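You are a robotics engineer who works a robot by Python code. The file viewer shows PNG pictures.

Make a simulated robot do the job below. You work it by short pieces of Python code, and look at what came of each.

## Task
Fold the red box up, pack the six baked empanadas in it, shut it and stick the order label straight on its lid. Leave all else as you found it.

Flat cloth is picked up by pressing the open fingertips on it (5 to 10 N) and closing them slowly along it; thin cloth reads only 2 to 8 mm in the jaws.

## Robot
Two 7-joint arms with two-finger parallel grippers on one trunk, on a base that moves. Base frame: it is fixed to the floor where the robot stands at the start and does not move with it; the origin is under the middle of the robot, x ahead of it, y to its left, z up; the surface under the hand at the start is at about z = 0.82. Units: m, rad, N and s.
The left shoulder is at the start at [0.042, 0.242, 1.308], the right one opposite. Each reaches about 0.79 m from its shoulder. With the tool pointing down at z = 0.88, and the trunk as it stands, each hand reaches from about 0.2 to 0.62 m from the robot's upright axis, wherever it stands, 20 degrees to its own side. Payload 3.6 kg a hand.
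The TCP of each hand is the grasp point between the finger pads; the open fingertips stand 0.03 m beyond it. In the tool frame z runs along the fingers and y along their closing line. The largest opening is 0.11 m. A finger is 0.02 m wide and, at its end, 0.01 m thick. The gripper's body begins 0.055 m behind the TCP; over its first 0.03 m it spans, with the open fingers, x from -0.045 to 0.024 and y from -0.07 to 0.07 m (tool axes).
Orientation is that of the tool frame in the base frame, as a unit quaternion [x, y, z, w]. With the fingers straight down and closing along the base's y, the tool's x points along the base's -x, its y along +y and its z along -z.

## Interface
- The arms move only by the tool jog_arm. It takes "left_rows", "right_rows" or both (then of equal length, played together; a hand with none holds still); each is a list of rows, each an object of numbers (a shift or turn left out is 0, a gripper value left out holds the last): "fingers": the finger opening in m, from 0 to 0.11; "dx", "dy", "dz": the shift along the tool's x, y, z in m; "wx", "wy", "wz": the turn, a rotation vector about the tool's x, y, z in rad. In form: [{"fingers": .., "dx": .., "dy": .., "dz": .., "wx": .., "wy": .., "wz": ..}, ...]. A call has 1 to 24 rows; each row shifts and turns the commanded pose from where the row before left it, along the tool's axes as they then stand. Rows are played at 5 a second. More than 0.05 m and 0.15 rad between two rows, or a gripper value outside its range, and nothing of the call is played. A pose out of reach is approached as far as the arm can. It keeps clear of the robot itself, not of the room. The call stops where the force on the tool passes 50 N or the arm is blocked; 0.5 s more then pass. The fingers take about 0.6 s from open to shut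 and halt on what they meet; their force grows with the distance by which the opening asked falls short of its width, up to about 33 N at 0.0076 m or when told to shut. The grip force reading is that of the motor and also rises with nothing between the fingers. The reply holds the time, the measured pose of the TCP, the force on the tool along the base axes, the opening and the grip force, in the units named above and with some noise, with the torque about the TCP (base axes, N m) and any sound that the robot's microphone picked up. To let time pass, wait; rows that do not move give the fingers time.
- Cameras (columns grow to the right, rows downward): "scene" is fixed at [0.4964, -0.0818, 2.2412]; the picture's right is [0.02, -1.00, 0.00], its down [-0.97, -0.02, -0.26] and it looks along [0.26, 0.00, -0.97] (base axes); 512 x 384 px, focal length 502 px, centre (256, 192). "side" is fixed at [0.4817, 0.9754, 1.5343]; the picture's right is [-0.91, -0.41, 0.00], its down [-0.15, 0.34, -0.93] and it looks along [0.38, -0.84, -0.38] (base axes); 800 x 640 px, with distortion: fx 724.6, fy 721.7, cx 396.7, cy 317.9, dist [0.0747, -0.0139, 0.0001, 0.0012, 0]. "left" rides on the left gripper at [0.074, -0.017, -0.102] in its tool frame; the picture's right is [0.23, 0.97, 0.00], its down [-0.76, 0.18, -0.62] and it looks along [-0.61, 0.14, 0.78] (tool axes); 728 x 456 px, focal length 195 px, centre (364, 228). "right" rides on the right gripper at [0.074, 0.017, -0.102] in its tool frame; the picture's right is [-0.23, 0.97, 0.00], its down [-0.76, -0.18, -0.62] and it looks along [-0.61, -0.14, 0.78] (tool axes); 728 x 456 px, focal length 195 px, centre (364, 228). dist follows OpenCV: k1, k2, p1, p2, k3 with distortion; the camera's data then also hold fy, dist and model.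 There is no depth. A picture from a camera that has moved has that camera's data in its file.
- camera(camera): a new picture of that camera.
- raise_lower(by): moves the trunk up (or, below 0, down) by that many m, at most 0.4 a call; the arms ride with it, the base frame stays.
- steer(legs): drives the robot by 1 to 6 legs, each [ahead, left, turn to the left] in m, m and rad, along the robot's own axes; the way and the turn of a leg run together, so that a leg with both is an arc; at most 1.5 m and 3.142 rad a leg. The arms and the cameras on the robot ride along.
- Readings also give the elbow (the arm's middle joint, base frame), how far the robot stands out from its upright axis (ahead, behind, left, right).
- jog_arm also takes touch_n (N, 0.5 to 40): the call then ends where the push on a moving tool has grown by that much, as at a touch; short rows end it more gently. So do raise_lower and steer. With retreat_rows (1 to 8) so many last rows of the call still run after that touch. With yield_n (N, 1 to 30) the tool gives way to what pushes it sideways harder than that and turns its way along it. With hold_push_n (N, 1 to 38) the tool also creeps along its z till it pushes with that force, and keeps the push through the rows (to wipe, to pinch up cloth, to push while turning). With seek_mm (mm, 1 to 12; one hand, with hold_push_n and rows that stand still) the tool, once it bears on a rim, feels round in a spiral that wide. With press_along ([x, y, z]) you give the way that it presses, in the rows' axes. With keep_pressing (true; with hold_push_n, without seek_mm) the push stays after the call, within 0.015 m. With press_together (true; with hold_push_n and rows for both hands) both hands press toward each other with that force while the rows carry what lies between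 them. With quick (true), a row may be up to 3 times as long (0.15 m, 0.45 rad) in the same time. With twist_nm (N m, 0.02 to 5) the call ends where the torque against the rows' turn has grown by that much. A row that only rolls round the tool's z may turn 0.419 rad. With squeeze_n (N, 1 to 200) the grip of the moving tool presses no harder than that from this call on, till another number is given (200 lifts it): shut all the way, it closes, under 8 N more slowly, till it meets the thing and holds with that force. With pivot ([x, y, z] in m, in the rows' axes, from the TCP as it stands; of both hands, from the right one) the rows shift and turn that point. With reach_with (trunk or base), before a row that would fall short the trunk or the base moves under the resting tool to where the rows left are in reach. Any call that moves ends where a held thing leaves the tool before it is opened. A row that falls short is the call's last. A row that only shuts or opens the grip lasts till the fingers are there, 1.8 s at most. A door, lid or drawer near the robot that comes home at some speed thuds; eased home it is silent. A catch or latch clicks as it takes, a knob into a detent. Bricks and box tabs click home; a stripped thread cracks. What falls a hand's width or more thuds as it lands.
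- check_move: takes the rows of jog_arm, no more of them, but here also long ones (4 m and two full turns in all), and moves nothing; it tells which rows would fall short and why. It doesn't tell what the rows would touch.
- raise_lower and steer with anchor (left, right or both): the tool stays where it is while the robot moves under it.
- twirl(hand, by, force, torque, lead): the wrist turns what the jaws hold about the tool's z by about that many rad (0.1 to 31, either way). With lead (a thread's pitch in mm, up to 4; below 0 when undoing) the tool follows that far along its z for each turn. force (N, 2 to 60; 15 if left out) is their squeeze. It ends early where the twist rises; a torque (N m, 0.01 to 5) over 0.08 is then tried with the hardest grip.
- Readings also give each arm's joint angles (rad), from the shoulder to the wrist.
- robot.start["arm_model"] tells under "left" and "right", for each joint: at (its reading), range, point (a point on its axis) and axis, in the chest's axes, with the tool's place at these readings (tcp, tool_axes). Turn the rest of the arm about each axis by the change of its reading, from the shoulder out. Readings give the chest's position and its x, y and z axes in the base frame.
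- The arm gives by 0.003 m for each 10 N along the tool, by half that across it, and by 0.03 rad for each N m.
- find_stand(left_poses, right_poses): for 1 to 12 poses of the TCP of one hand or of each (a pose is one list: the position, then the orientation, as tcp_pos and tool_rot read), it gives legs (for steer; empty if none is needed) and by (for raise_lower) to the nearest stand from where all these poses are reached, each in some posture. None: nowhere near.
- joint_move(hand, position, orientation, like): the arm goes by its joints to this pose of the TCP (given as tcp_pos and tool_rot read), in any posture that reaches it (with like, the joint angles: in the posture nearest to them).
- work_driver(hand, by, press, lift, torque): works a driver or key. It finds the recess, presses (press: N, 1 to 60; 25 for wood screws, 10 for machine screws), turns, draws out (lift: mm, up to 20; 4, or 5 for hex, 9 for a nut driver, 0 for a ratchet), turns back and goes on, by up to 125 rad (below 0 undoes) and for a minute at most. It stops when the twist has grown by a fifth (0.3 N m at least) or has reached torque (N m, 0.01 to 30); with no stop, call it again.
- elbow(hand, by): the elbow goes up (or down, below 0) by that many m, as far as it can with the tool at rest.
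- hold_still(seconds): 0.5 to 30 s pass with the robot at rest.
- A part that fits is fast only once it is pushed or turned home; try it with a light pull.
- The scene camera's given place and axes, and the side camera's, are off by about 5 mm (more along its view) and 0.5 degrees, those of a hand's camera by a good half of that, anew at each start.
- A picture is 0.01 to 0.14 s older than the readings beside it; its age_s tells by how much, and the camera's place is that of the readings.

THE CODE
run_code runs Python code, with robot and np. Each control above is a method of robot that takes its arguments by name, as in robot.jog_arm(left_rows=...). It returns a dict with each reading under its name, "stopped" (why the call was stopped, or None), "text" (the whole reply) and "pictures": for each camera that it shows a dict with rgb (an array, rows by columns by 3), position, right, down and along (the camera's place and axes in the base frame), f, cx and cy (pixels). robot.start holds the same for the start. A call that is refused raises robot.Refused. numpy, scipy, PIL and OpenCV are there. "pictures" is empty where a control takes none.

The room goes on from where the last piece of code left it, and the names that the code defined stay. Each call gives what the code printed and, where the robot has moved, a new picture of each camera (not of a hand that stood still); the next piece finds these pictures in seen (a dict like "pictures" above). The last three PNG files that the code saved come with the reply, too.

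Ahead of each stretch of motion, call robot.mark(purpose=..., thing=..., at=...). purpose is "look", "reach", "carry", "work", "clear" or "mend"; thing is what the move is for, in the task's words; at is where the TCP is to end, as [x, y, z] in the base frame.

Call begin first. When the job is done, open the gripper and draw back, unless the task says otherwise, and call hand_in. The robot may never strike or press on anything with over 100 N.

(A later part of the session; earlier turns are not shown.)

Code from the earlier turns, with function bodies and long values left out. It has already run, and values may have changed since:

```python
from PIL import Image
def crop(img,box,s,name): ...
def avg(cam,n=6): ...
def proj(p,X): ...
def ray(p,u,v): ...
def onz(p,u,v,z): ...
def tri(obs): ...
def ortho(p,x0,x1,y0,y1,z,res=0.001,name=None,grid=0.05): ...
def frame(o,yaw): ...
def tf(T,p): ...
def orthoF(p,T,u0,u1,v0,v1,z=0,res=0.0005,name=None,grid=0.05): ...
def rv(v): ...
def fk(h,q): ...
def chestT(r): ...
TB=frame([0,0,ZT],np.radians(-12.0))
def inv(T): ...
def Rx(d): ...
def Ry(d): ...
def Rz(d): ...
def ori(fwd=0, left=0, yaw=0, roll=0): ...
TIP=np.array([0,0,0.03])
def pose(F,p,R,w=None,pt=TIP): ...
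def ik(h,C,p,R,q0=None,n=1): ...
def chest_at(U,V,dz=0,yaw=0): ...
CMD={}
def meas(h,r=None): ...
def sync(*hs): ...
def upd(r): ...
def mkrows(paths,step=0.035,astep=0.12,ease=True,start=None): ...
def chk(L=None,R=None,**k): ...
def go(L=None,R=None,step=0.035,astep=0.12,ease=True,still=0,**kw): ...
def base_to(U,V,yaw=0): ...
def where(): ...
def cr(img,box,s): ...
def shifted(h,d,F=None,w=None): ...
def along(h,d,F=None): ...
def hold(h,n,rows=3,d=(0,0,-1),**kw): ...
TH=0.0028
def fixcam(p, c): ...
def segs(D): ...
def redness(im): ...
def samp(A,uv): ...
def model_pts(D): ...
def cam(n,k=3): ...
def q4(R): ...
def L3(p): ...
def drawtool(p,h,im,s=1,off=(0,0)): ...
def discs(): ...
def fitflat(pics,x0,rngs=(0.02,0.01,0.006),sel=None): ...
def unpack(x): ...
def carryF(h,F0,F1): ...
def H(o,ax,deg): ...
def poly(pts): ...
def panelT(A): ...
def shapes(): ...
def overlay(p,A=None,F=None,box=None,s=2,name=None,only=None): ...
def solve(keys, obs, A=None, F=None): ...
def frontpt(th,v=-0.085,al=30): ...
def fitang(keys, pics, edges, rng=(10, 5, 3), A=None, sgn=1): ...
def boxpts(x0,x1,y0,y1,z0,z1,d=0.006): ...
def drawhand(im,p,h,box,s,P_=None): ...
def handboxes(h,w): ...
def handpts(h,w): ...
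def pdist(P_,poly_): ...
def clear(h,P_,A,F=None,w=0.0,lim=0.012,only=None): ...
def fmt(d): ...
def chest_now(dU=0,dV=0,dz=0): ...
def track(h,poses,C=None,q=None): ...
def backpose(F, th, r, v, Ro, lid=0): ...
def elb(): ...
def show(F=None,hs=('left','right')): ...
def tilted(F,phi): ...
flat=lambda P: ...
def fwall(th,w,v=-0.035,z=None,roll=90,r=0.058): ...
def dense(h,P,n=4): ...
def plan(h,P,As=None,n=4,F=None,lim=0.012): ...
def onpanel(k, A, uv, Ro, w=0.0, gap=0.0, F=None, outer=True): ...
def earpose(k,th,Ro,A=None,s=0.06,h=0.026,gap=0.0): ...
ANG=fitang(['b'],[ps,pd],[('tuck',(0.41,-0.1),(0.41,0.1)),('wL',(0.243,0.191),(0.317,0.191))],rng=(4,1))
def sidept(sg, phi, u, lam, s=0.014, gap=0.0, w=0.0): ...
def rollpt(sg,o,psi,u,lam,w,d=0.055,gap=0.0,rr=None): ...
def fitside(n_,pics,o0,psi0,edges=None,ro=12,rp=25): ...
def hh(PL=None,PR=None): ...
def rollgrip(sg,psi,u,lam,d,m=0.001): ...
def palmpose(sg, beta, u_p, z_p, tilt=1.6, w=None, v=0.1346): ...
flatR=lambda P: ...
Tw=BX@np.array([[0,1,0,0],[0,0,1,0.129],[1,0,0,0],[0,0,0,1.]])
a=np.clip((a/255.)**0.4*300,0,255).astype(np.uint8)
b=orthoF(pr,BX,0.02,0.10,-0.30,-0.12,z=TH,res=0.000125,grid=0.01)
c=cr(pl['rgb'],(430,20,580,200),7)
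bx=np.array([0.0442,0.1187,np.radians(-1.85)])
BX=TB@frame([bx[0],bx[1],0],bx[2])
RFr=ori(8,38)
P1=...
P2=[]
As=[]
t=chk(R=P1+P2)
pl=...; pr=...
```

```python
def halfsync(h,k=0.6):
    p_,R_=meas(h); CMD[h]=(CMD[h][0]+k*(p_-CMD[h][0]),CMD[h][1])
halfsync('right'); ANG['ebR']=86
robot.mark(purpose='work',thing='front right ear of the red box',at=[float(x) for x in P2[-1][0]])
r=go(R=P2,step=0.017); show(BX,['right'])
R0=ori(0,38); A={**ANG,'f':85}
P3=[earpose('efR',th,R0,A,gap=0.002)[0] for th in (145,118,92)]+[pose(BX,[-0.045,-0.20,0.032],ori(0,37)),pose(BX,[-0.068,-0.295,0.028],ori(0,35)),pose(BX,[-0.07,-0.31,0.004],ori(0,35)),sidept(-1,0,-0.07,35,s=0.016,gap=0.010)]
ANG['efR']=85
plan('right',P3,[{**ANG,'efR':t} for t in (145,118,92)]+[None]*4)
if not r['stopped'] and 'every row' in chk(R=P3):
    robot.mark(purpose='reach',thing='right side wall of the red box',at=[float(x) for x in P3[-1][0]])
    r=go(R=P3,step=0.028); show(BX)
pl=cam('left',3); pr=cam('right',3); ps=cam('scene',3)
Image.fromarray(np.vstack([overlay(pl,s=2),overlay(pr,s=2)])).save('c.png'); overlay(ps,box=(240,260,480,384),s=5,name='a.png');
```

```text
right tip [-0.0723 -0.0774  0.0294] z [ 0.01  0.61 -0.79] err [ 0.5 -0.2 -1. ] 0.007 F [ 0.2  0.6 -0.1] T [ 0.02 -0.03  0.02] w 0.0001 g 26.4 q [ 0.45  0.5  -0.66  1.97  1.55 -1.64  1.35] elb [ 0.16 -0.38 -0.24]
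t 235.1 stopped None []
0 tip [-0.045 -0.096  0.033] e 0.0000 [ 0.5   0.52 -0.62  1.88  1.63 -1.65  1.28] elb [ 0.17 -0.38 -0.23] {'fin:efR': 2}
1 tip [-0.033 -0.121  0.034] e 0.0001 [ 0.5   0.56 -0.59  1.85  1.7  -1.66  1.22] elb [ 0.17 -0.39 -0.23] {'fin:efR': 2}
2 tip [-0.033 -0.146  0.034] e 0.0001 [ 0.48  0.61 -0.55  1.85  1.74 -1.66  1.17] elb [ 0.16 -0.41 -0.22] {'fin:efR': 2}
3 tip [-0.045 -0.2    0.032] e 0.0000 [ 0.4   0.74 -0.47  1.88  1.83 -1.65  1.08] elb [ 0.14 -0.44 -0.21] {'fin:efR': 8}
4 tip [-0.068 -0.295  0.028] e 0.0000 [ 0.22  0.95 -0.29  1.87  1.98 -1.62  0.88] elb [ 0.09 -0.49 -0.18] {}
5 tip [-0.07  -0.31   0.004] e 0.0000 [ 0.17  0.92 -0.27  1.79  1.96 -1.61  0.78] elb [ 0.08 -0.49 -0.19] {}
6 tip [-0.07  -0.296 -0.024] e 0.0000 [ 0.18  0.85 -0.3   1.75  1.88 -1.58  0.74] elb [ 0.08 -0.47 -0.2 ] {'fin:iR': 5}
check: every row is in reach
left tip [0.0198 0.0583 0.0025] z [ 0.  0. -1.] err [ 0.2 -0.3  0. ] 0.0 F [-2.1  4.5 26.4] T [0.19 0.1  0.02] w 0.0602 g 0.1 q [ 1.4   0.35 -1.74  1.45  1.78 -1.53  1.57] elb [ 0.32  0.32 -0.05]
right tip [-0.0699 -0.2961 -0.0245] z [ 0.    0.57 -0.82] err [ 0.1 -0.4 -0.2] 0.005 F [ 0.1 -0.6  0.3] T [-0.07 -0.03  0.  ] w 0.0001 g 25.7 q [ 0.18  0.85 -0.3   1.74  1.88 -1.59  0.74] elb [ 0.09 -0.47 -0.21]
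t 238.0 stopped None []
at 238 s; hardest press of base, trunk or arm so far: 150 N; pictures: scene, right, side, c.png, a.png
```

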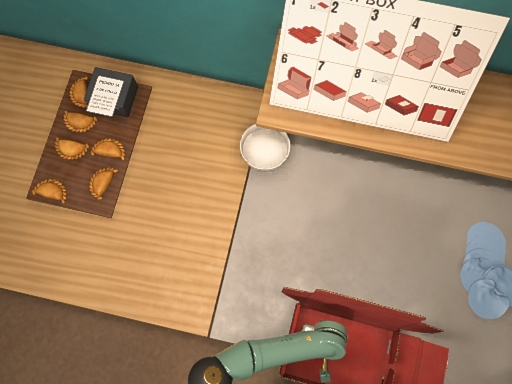

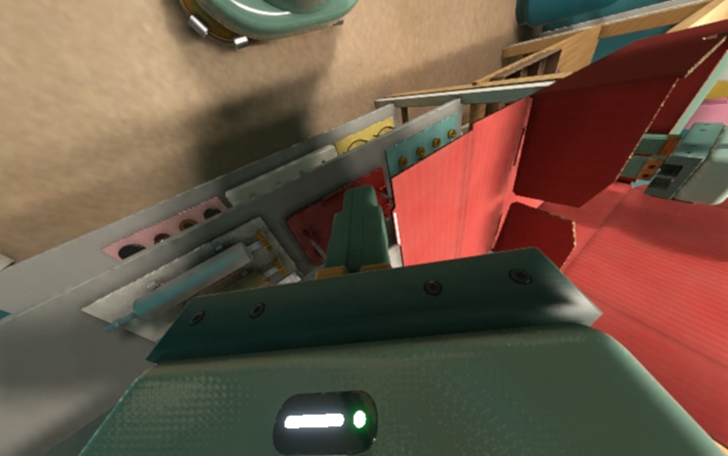

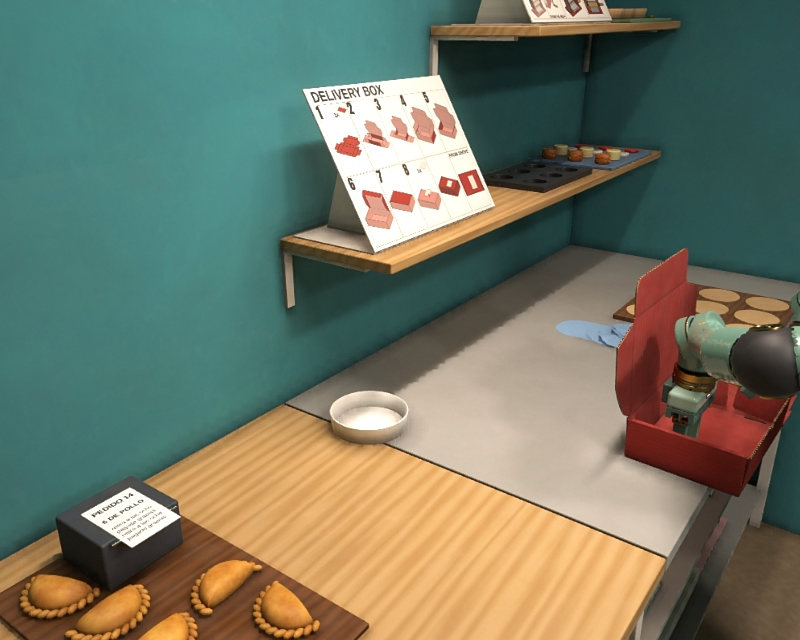

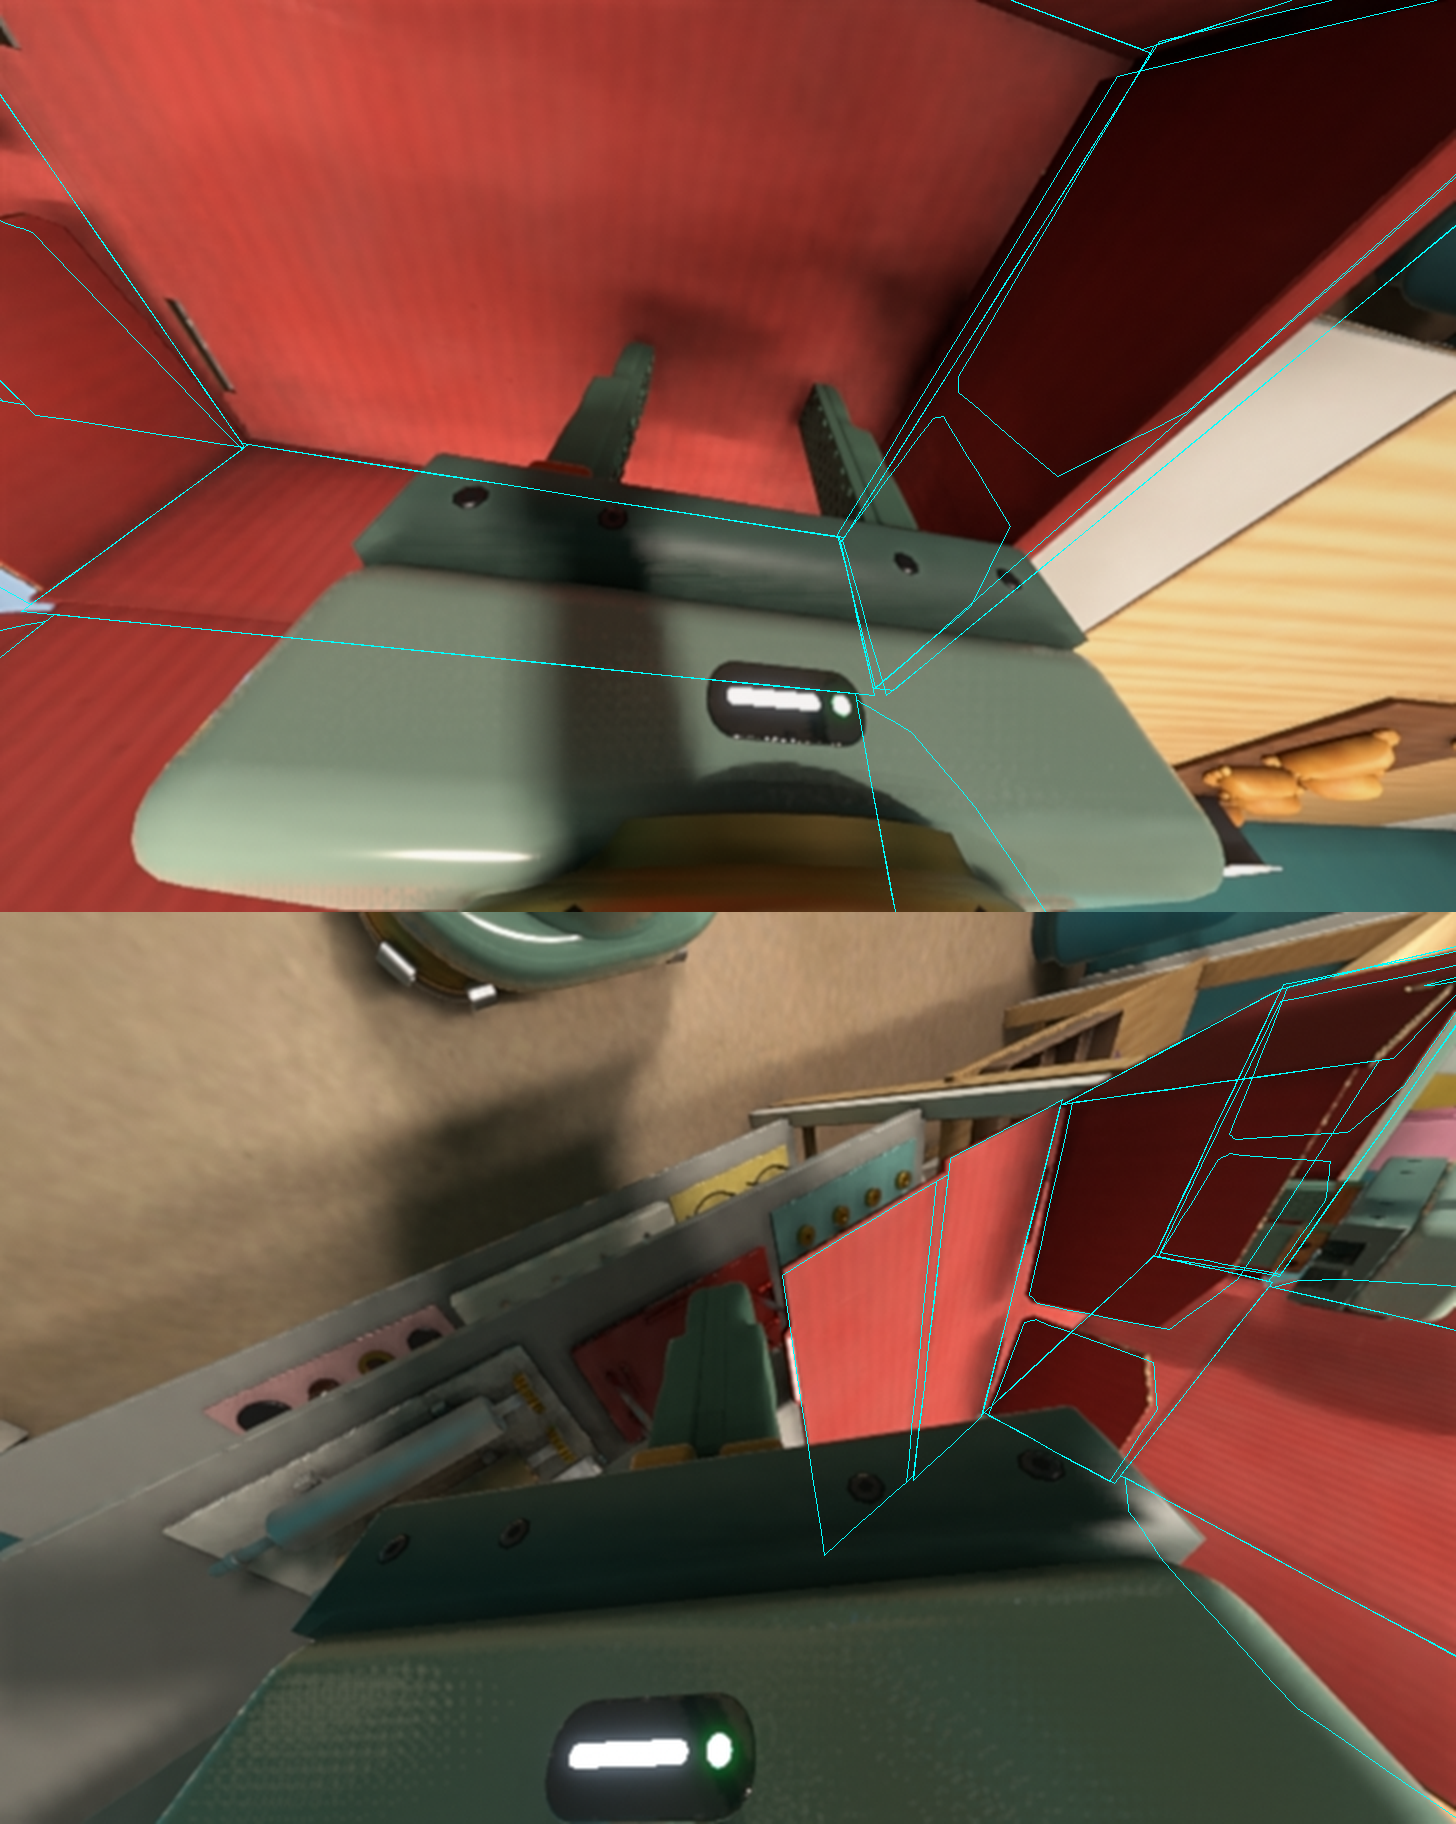

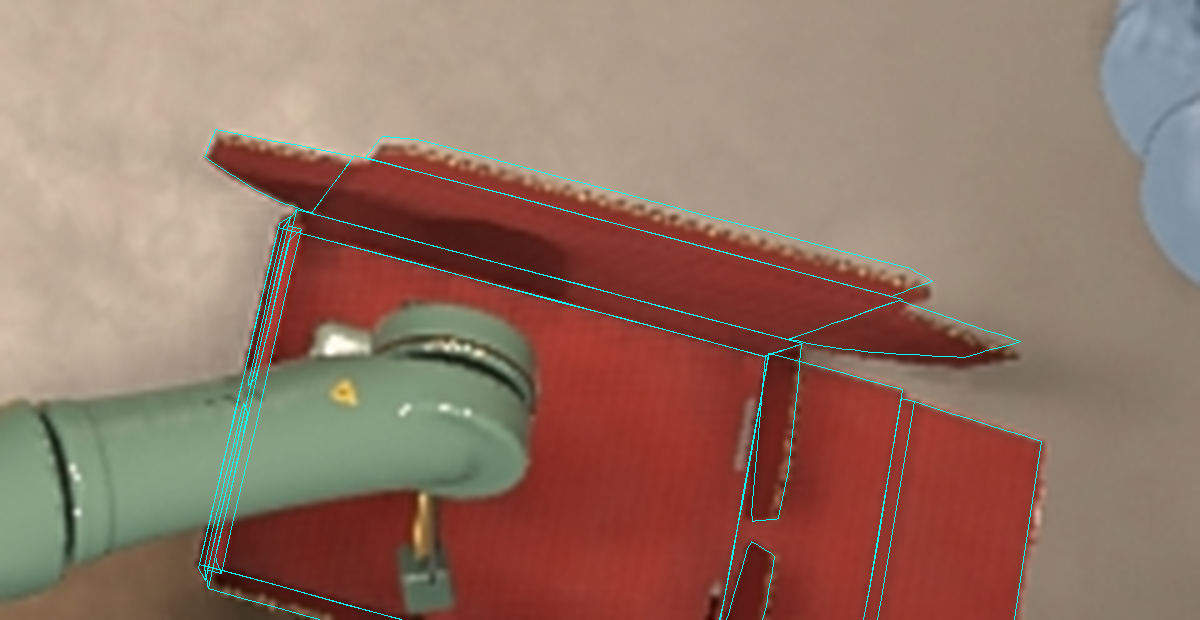

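```python
P=[sidept(-1,t,-0.07,35,s=0.016) for t in (0,5,12,22,33)]; As=[{**ANG,'oR':t} for t in (0,5,12,22,33)]
for o,psi,u,lam,d in ((32,23,-0.07,35,0.056),(42,24,-0.069,35,0.052),(53,25,-0.06,34,0.049),(65,25,-0.04,31,0.048),(77,25,-0.016,27,0.048),(88,27,0.0,22,0.048)):
    p_,A=rollpt(-1,o,psi,u,lam,0.0,d=d); P.append(p_); As.append(A)
ANG.update(efR=90,ebR=90)
Pr=[];Ar=[]
for psi in np.arange(36,97,6):
    w=float(np.interp(psi,[36,60,84,96],[0.004,0.03,0.06,0.068])); lam=float(np.interp(psi,[36,96],[20,9]))
    p_,A=rollpt(-1,91,psi,0.0,lam,w,d=0.047); Pr.append(p_); Ar.append(A)
plan('right',P+Pr[::2],As+Ar[::2]); print([round(hh(None,x),3) for x in Pr])
if 'every row' in chk(R=P+Pr):
    robot.mark(purpose='work',thing='right side wall of the red box',at=[float(x) for x in P[-1][0]])
    r=go(R=P,step=0.015); show(BX)
    pl=cam('left',3); pr=cam('right',3); ps=cam('scene',3)
    Image.fromarray(np.vstack([overlay(pl,As[-1],s=2),overlay(pr,As[-1],s=2)])).save('c.png'); overlay(ps,As[-1],box=(240,260,480,384),s=5,name='a.png')
```

```text
0 tip [-0.07  -0.287 -0.019] e 0.0000 [ 0.18  0.85 -0.31  1.78  1.87 -1.59  0.78] elb [ 0.09 -0.47 -0.2 ] {'fin:iR': 1}
1 tip [-0.07  -0.287 -0.005] e 0.0000 [ 0.19  0.87 -0.3   1.81  1.89 -1.6   0.82] elb [ 0.09 -0.47 -0.2 ] {'fin:iR': 1}
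2 tip [-0.07  -0.285  0.013] e 0.0001 [ 0.21  0.9  -0.3   1.86  1.92 -1.61  0.87] elb [ 0.09 -0.48 -0.19] {'fin:iR': 1}
3 tip [-0.07  -0.277  0.038] e 0.0000 [ 0.24  0.94 -0.31  1.92  1.96 -1.63  0.95] elb [ 0.09 -0.49 -0.18] {'fin:iR': 1}
4 tip [-0.07  -0.265  0.064] e 0.0000 [ 0.29  0.96 -0.33  1.99  1.99 -1.65  1.05] elb [ 0.1  -0.49 -0.17] {'fin:iR': 1}
5 tip [-0.07  -0.248  0.086] e 0.0000 [ 0.36  0.96 -0.37  2.04  2.   -1.67  1.15] elb [ 0.11 -0.49 -0.17] {'fin:iR': 0}
6 tip [-0.069 -0.228  0.1  ] e 0.0001 [ 0.43  0.94 -0.41  2.08  2.   -1.7   1.24] elb [ 0.12 -0.49 -0.17] {'fin:iR': 0}
7 tip [-0.06  -0.206  0.112] e 0.0000 [ 0.54  0.89 -0.49  2.08  1.99 -1.75  1.35] elb [ 0.15 -0.47 -0.16] {'fin:iR': 0}
8 tip [-0.04  -0.181  0.122] e 0.0000 [ 0.7   0.8  -0.61  2.04  1.97 -1.84  1.49] elb [ 0.19 -0.45 -0.16] {'fin:iR': 0}
9 tip [-0.016 -0.155  0.128] e 0.0000 [ 0.85  0.69 -0.72  1.95  1.95 -1.93  1.6 ] elb [ 0.22 -0.43 -0.15] {'fin:iR': 0}
10 tip [ 0.    -0.128  0.128] e 0.0000 [ 0.97  0.58 -0.83  1.87  1.93 -2.01  1.7 ] elb [ 0.25 -0.4  -0.14] {'fin:iR': 0}
11 tip [ 0.    -0.116  0.122] e 0.0000 [ 0.99  0.54 -0.88  1.85  1.9  -2.03  1.74] elb [ 0.26 -0.38 -0.14] {'fin:iR': 0}
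12 tip [ 0.    -0.113  0.113] e 0.0000 [ 1.    0.52 -0.91  1.83  1.88 -2.05  1.76] elb [ 0.27 -0.38 -0.14] {'fin:iR': 0}
13 tip [ 0.    -0.112  0.104] e 0.0000 [ 1.    0.5  -0.94  1.81  1.86 -2.07  1.78] elb [ 0.27 -0.37 -0.14] {'fin:iR': 0}
14 tip [ 0.    -0.114  0.093] e 0.0000 [ 1.    0.49 -0.96  1.8   1.83 -2.08  1.79] elb [ 0.27 -0.37 -0.14] {'fin:oR': 10, 'fin:rR': 4, 'fin:iR': 0}
15 tip [ 0.    -0.119  0.083] e 0.0000 [ 1.    0.49 -0.98  1.79  1.82 -2.1   1.79] elb [ 0.27 -0.37 -0.14] {'fin:oR': 9, 'fin:rR': 10, 'fin:iR': 0}
16 tip [ 0.    -0.122  0.074] e 0.0000 [ 1.    0.48 -1.01  1.77  1.8  -2.11  1.81] elb [ 0.27 -0.36 -0.14] {'fin:iR': 0}
[np.float64(0.107), np.float64(0.103), np.float64(0.099), np.float64(0.095), np.float64(0.092), np.float64(0.088), np.float64(0.085), np.float64(0.083), np.float64(0.081), np.float64(0.08), np.float64(0.079)]
check: every row is in reach
left tip [0.0198 0.0583 0.0025] z [ 0.  0. -1.] err [ 0.2 -0.3  0. ] 0.0 F [-2.3  4.3 26. ] T [ 0.17  0.07 -0.03] w 0.0602 g 0.5 q [ 1.4   0.35 -1.74  1.45  1.77 -1.53  1.57] elb [ 0.32  0.32 -0.06]
right tip [ 0.0008 -0.13    0.1275] z [-0.    0.37 -0.93] err [ 1.  -1.5 -0.3] 0.008 F [-1.6 -1.9  0.9] T [-0.04  0.04  0.  ] w 0.0001 g 25.5 q [ 0.96  0.58 -0.83  1.86  1.93 -2.02  1.7 ] elb [ 0.26 -0.39 -0.14]
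t 242.3 stopped None []
at 242 s; hardest press of base, trunk or arm so far: 150 N; pictures: scene, right, side, c.png, a.png
```

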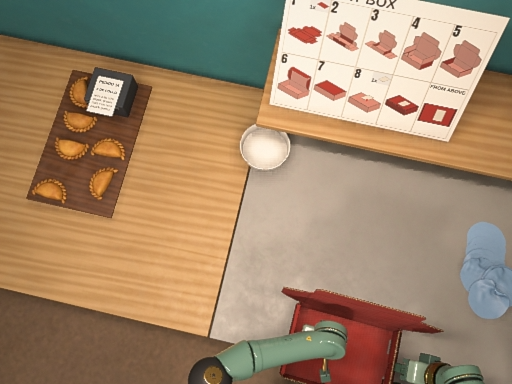

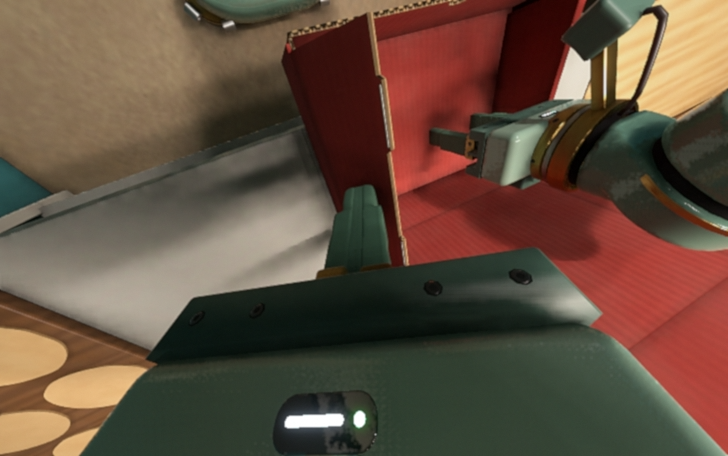

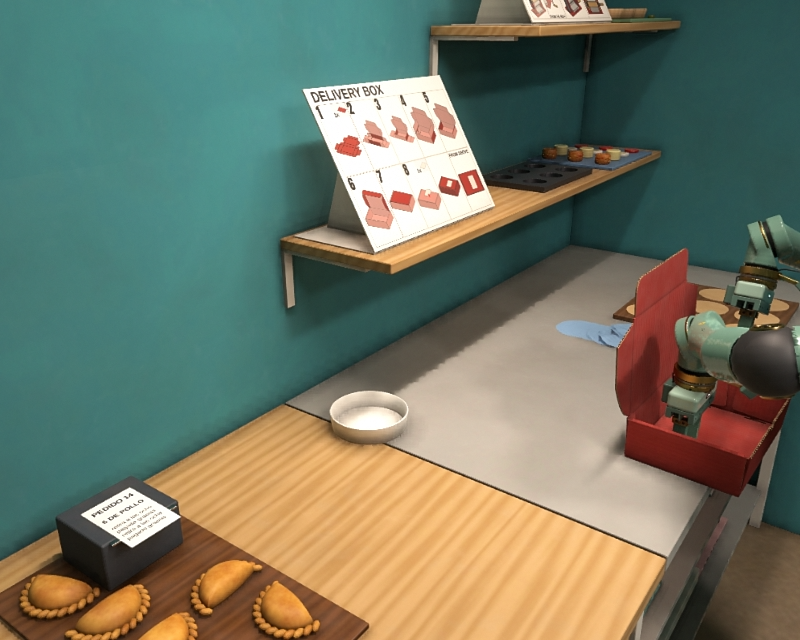

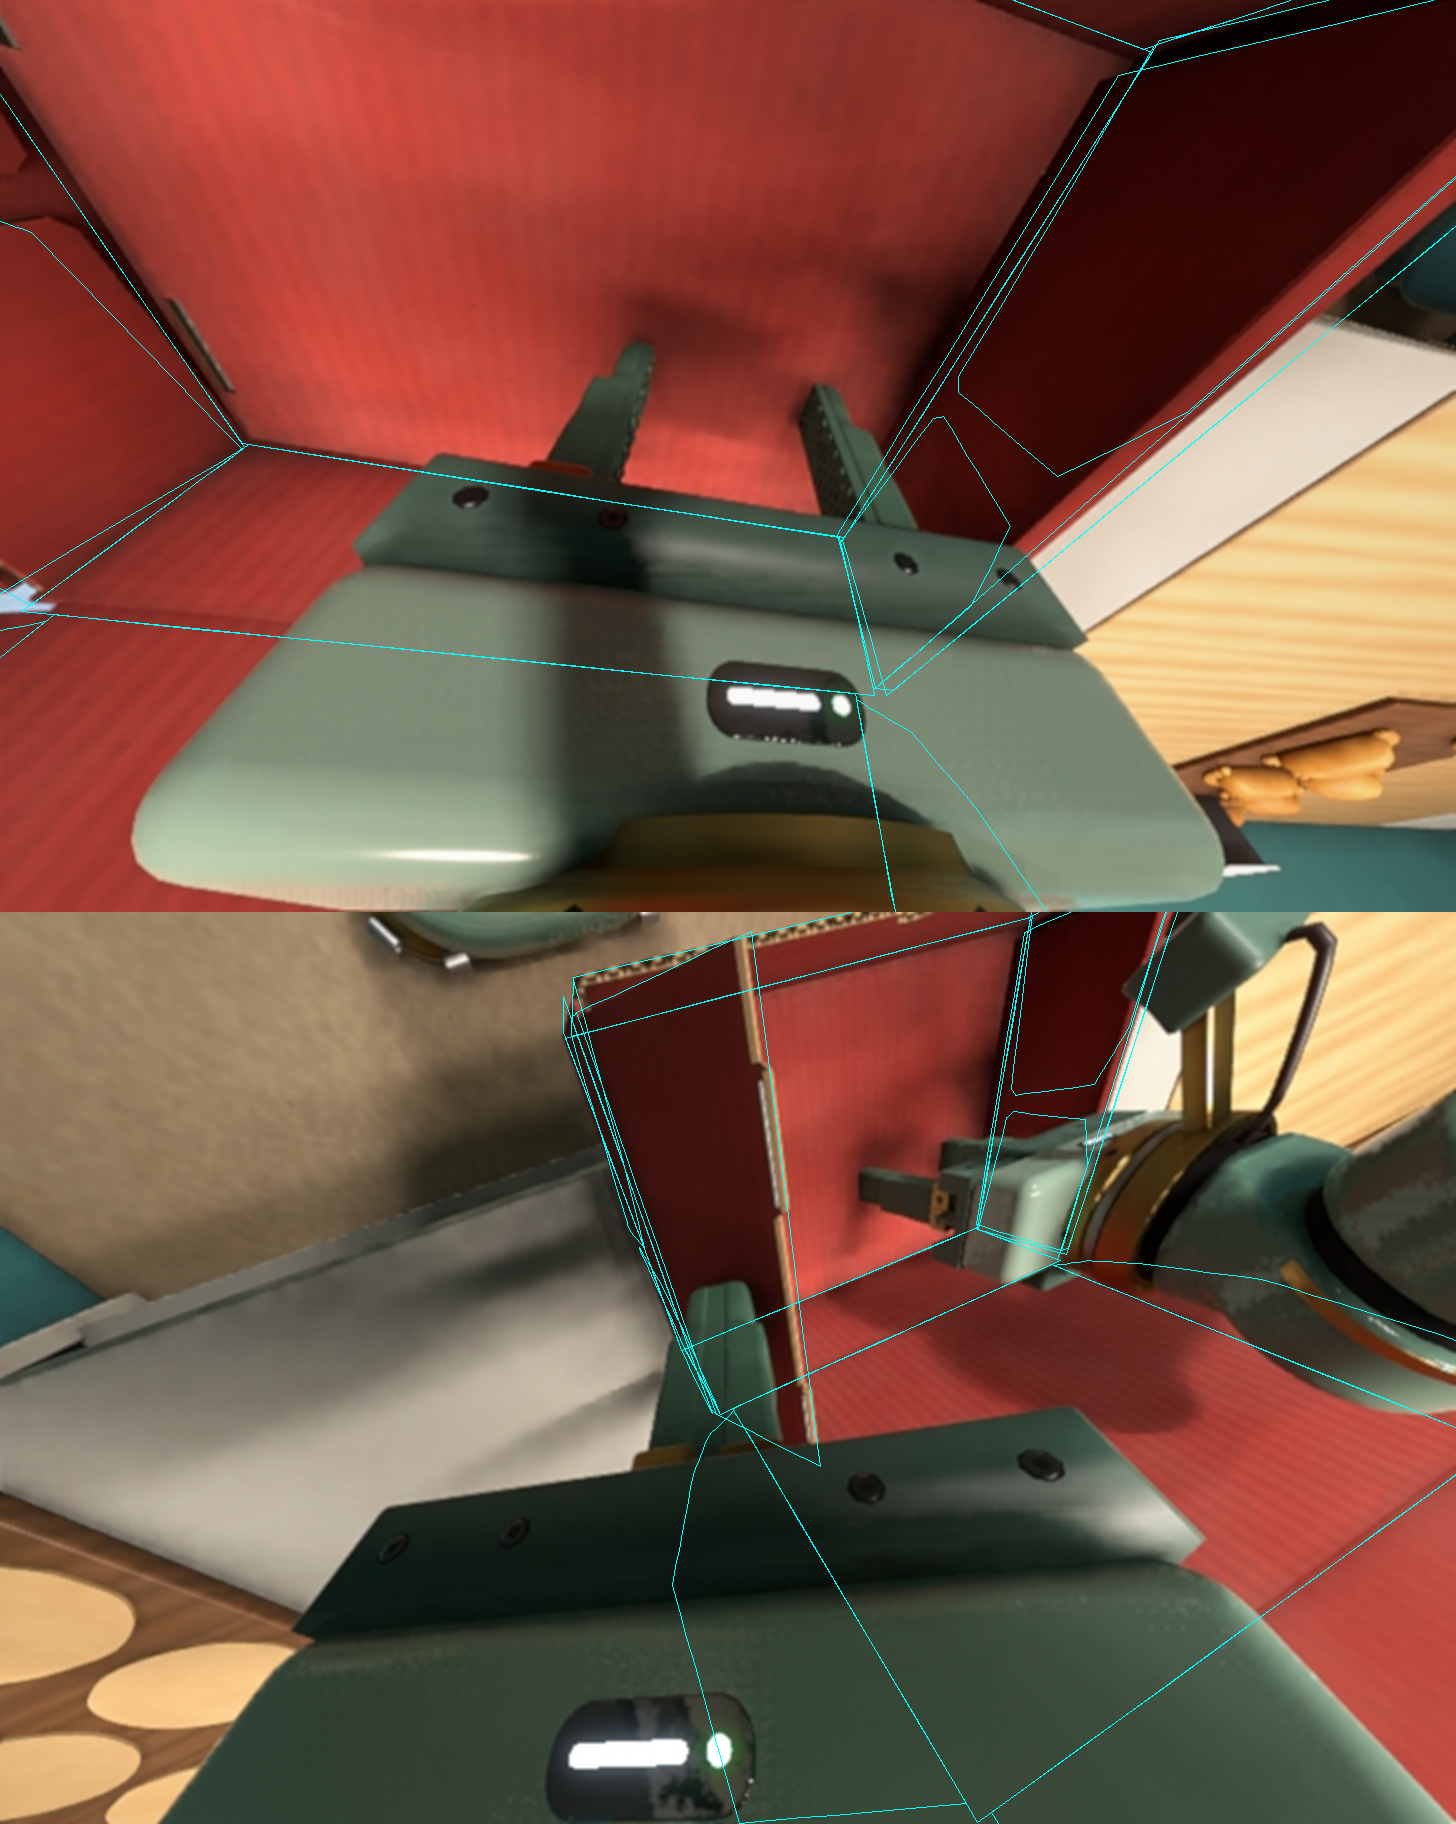

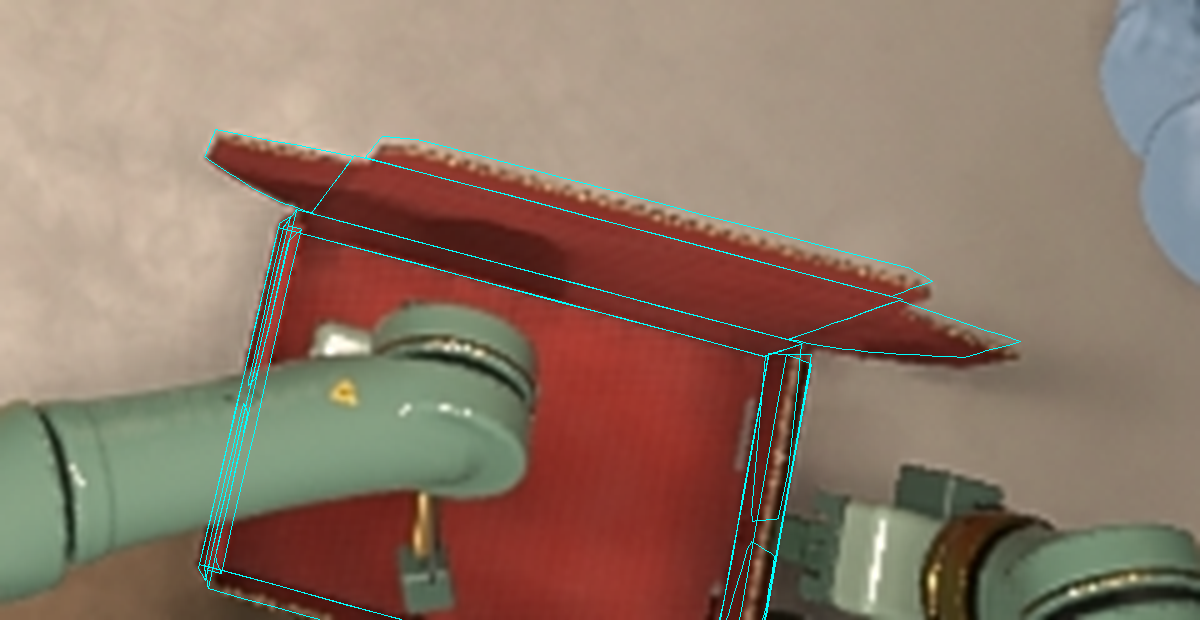

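```python
robot.mark(purpose='work',thing='right inner wall of the red box',at=[float(x) for x in tf(BX,[0,-0.125,0.055])])
r=go(R=Pr,step=0.011); show(BX,['right'])
pr=cam('right',3); im1=overlay(pr,Ar[-1],s=2)
T=BX@panelT(Ar[-1])['iR']
Image.fromarray(im1).save('c.png')
```

```text
right tip [ 0.     -0.1215  0.0747] z [ 0.    0.16 -0.99] err [-0.1  0.4  1. ] 0.007 F [-1.8  0.2  2.2] T [0.1  0.04 0.03] w 0.0679 g 0.5 q [ 1.    0.48 -1.01  1.77  1.79 -2.1   1.79] elb [ 0.27 -0.37 -0.14]
t 244.0 stopped None []
at 244 s; hardest press of base, trunk or arm so far: 150 N; pictures: scene, right, side, c.png
```

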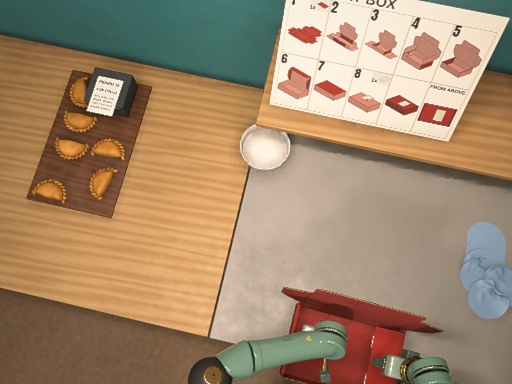

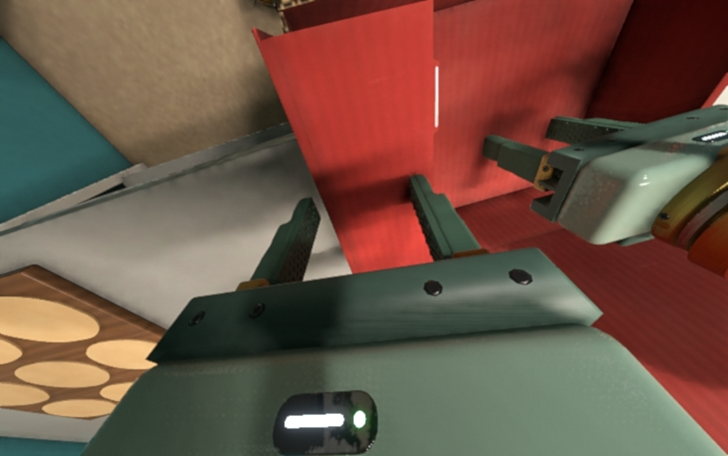

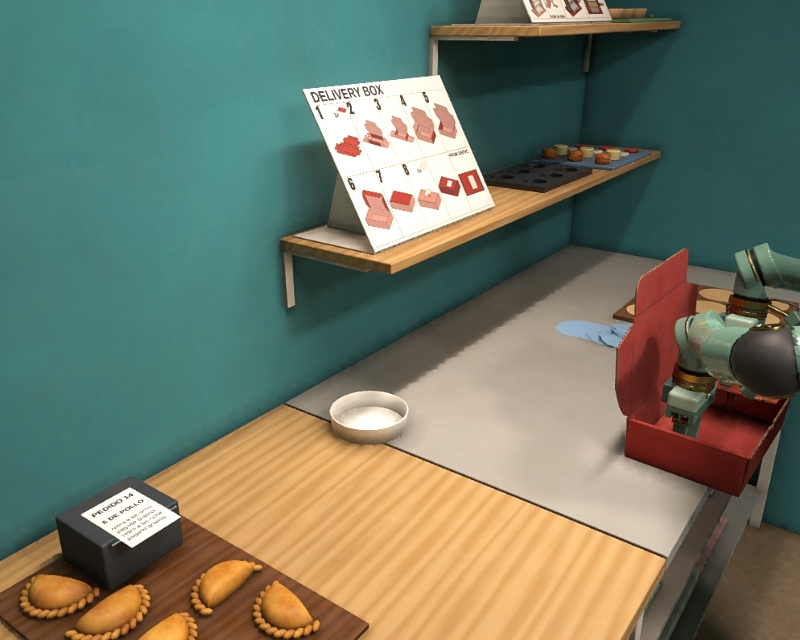

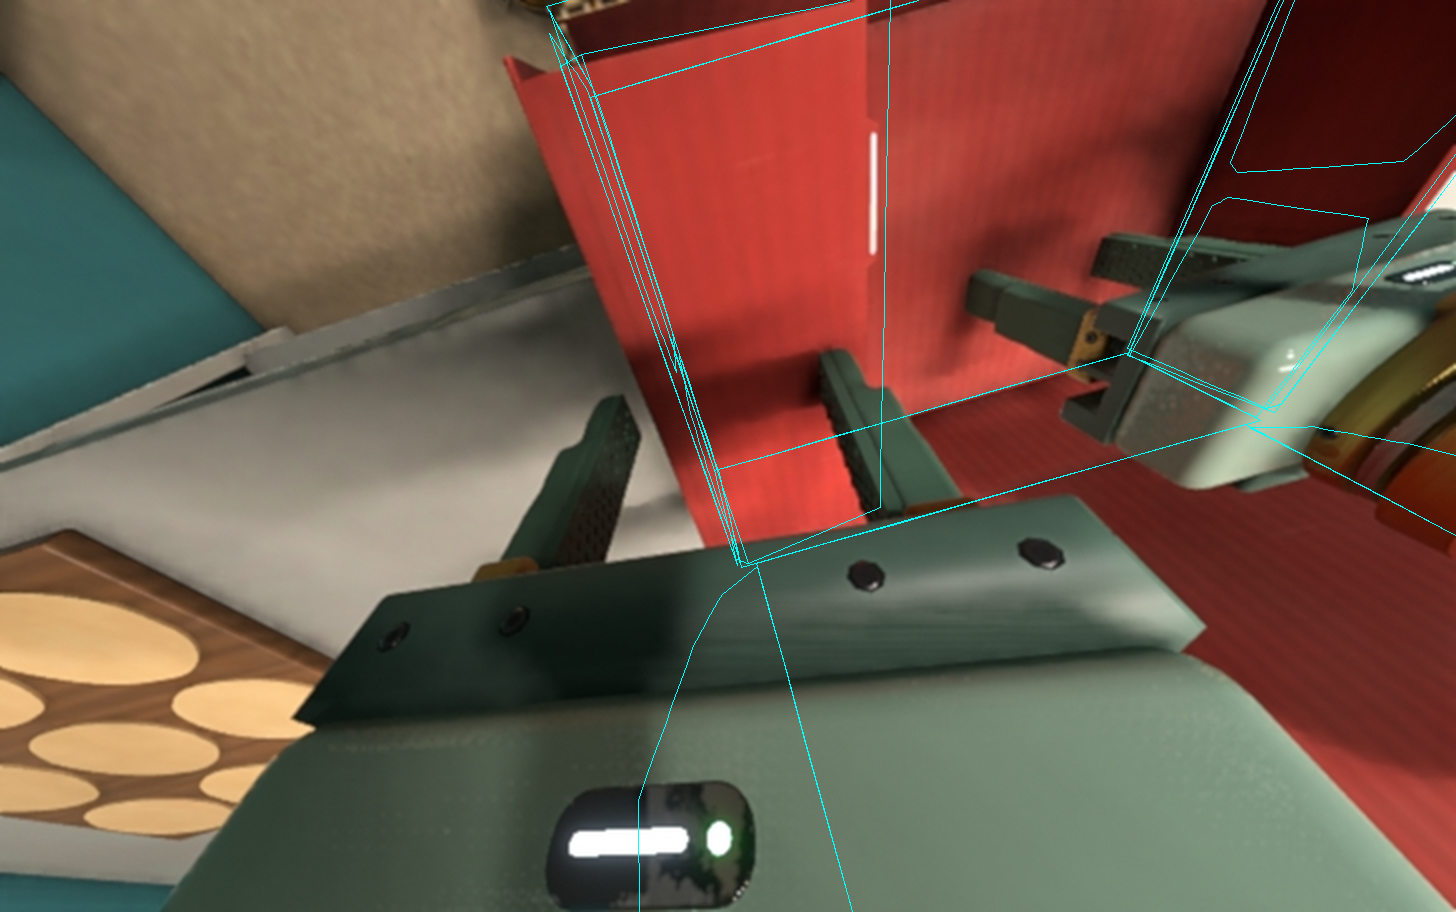

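```python
P=[];As=[]
for psi,lam,d,m in ((101,8,0.046,0.001),(110,7,0.046,0.0),(120,6,0.047,0.0),(130,5,0.049,-0.0005),(140,3,0.051,-0.0005),(150,1.5,0.053,-0.001),(160,0,0.055,-0.001)):
    p_,A=rollgrip(-1,psi,0.0,lam,d,m); P.append(p_); As.append(A)
print([np.round(tf(inv(BX),x[0]+x[1]@TIP),4) for x in P[-1:]],[round(x[2],4) for x in P],[round(hh(None,x),3) for x in P])
r=go(R=P,step=0.009); show(BX,['right'])
Rt=ori(0,-1.1)
Q=[pose(BX,[0,-0.139+0.011,0.0265],ori(0,-0.3),0.022),pose(BX,[0,-0.139+0.008,0.0275],ori(0,-0.7),0.016),pose(BX,[0,-0.1345,0.0285],Rt,0.011),pose(BX,[0,-0.135,0.0285],Rt,0.007)]
robot.mark(purpose='work',thing='right inner wall and its tabs',at=[float(x) for x in Q[-1][0]])
r=go(R=Q,step=0.004,still=3); show(BX)
pl=cam('left',16); pr=cam('right',10)
g=lambda c,e=0.55: np.clip((c/255.)**e*255,0,255).astype(np.uint8)
Image.fromarray(g(cr(pl['rgb'],(0,0,200,240),5))).save('a.png'); Image.fromarray(g(cr(pr['rgb'],(240,0,440,260),5))).save('b.png')
```

```text
[array([ 0.    , -0.1242,  0.0273])] [np.float64(0.0554), np.float64(0.0531), np.float64(0.0512), np.float64(0.0482), np.float64(0.0439), np.float64(0.0375), np.float64(0.0301)] [np.float64(0.076), np.float64(0.074), np.float64(0.072), np.float64(0.07), np.float64(0.069), np.float64(0.07), np.float64(0.071)]
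right tip [ 0.0003 -0.1254  0.0257] z [-0.  0. -1.] err [ 0.3 -1.2 -1.6] 0.002 F [-0.5  1.9  1.5] T [0.03 0.04 0.01] w 0.0303 g 1.3 q [ 0.98  0.4  -1.11  1.66  1.68 -2.15  1.83] elb [ 0.28 -0.34 -0.16]
t 246.4 stopped None []
left tip [0.0201 0.0585 0.0025] z [ 0.  0. -1.] err [ 0.5 -0.1  0. ] 0.0 F [-1.7  3.1 25.5] T [0.16 0.06 0.07] w 0.0597 g 0.1 q [ 1.4   0.34 -1.74  1.45  1.77 -1.53  1.57] elb [ 0.32  0.32 -0.06]
right tip [ 0.0002 -0.1348  0.0292] z [-0.   -0.01 -1.  ] err [ 0.2 -0.2  0.7] 0.013 F [1.2 3.1 3.9] T [ 0.36  0.12 -0.03] w 0.0096 g 10.3 q [ 0.99  0.43 -1.11  1.68  1.7  -2.16  1.83] elb [ 0.27 -0.35 -0.15]
t 248.1 stopped None []
at 248 s; hardest press of base, trunk or arm so far: 150 N; pictures: scene, right, side, a.png, b.png
```

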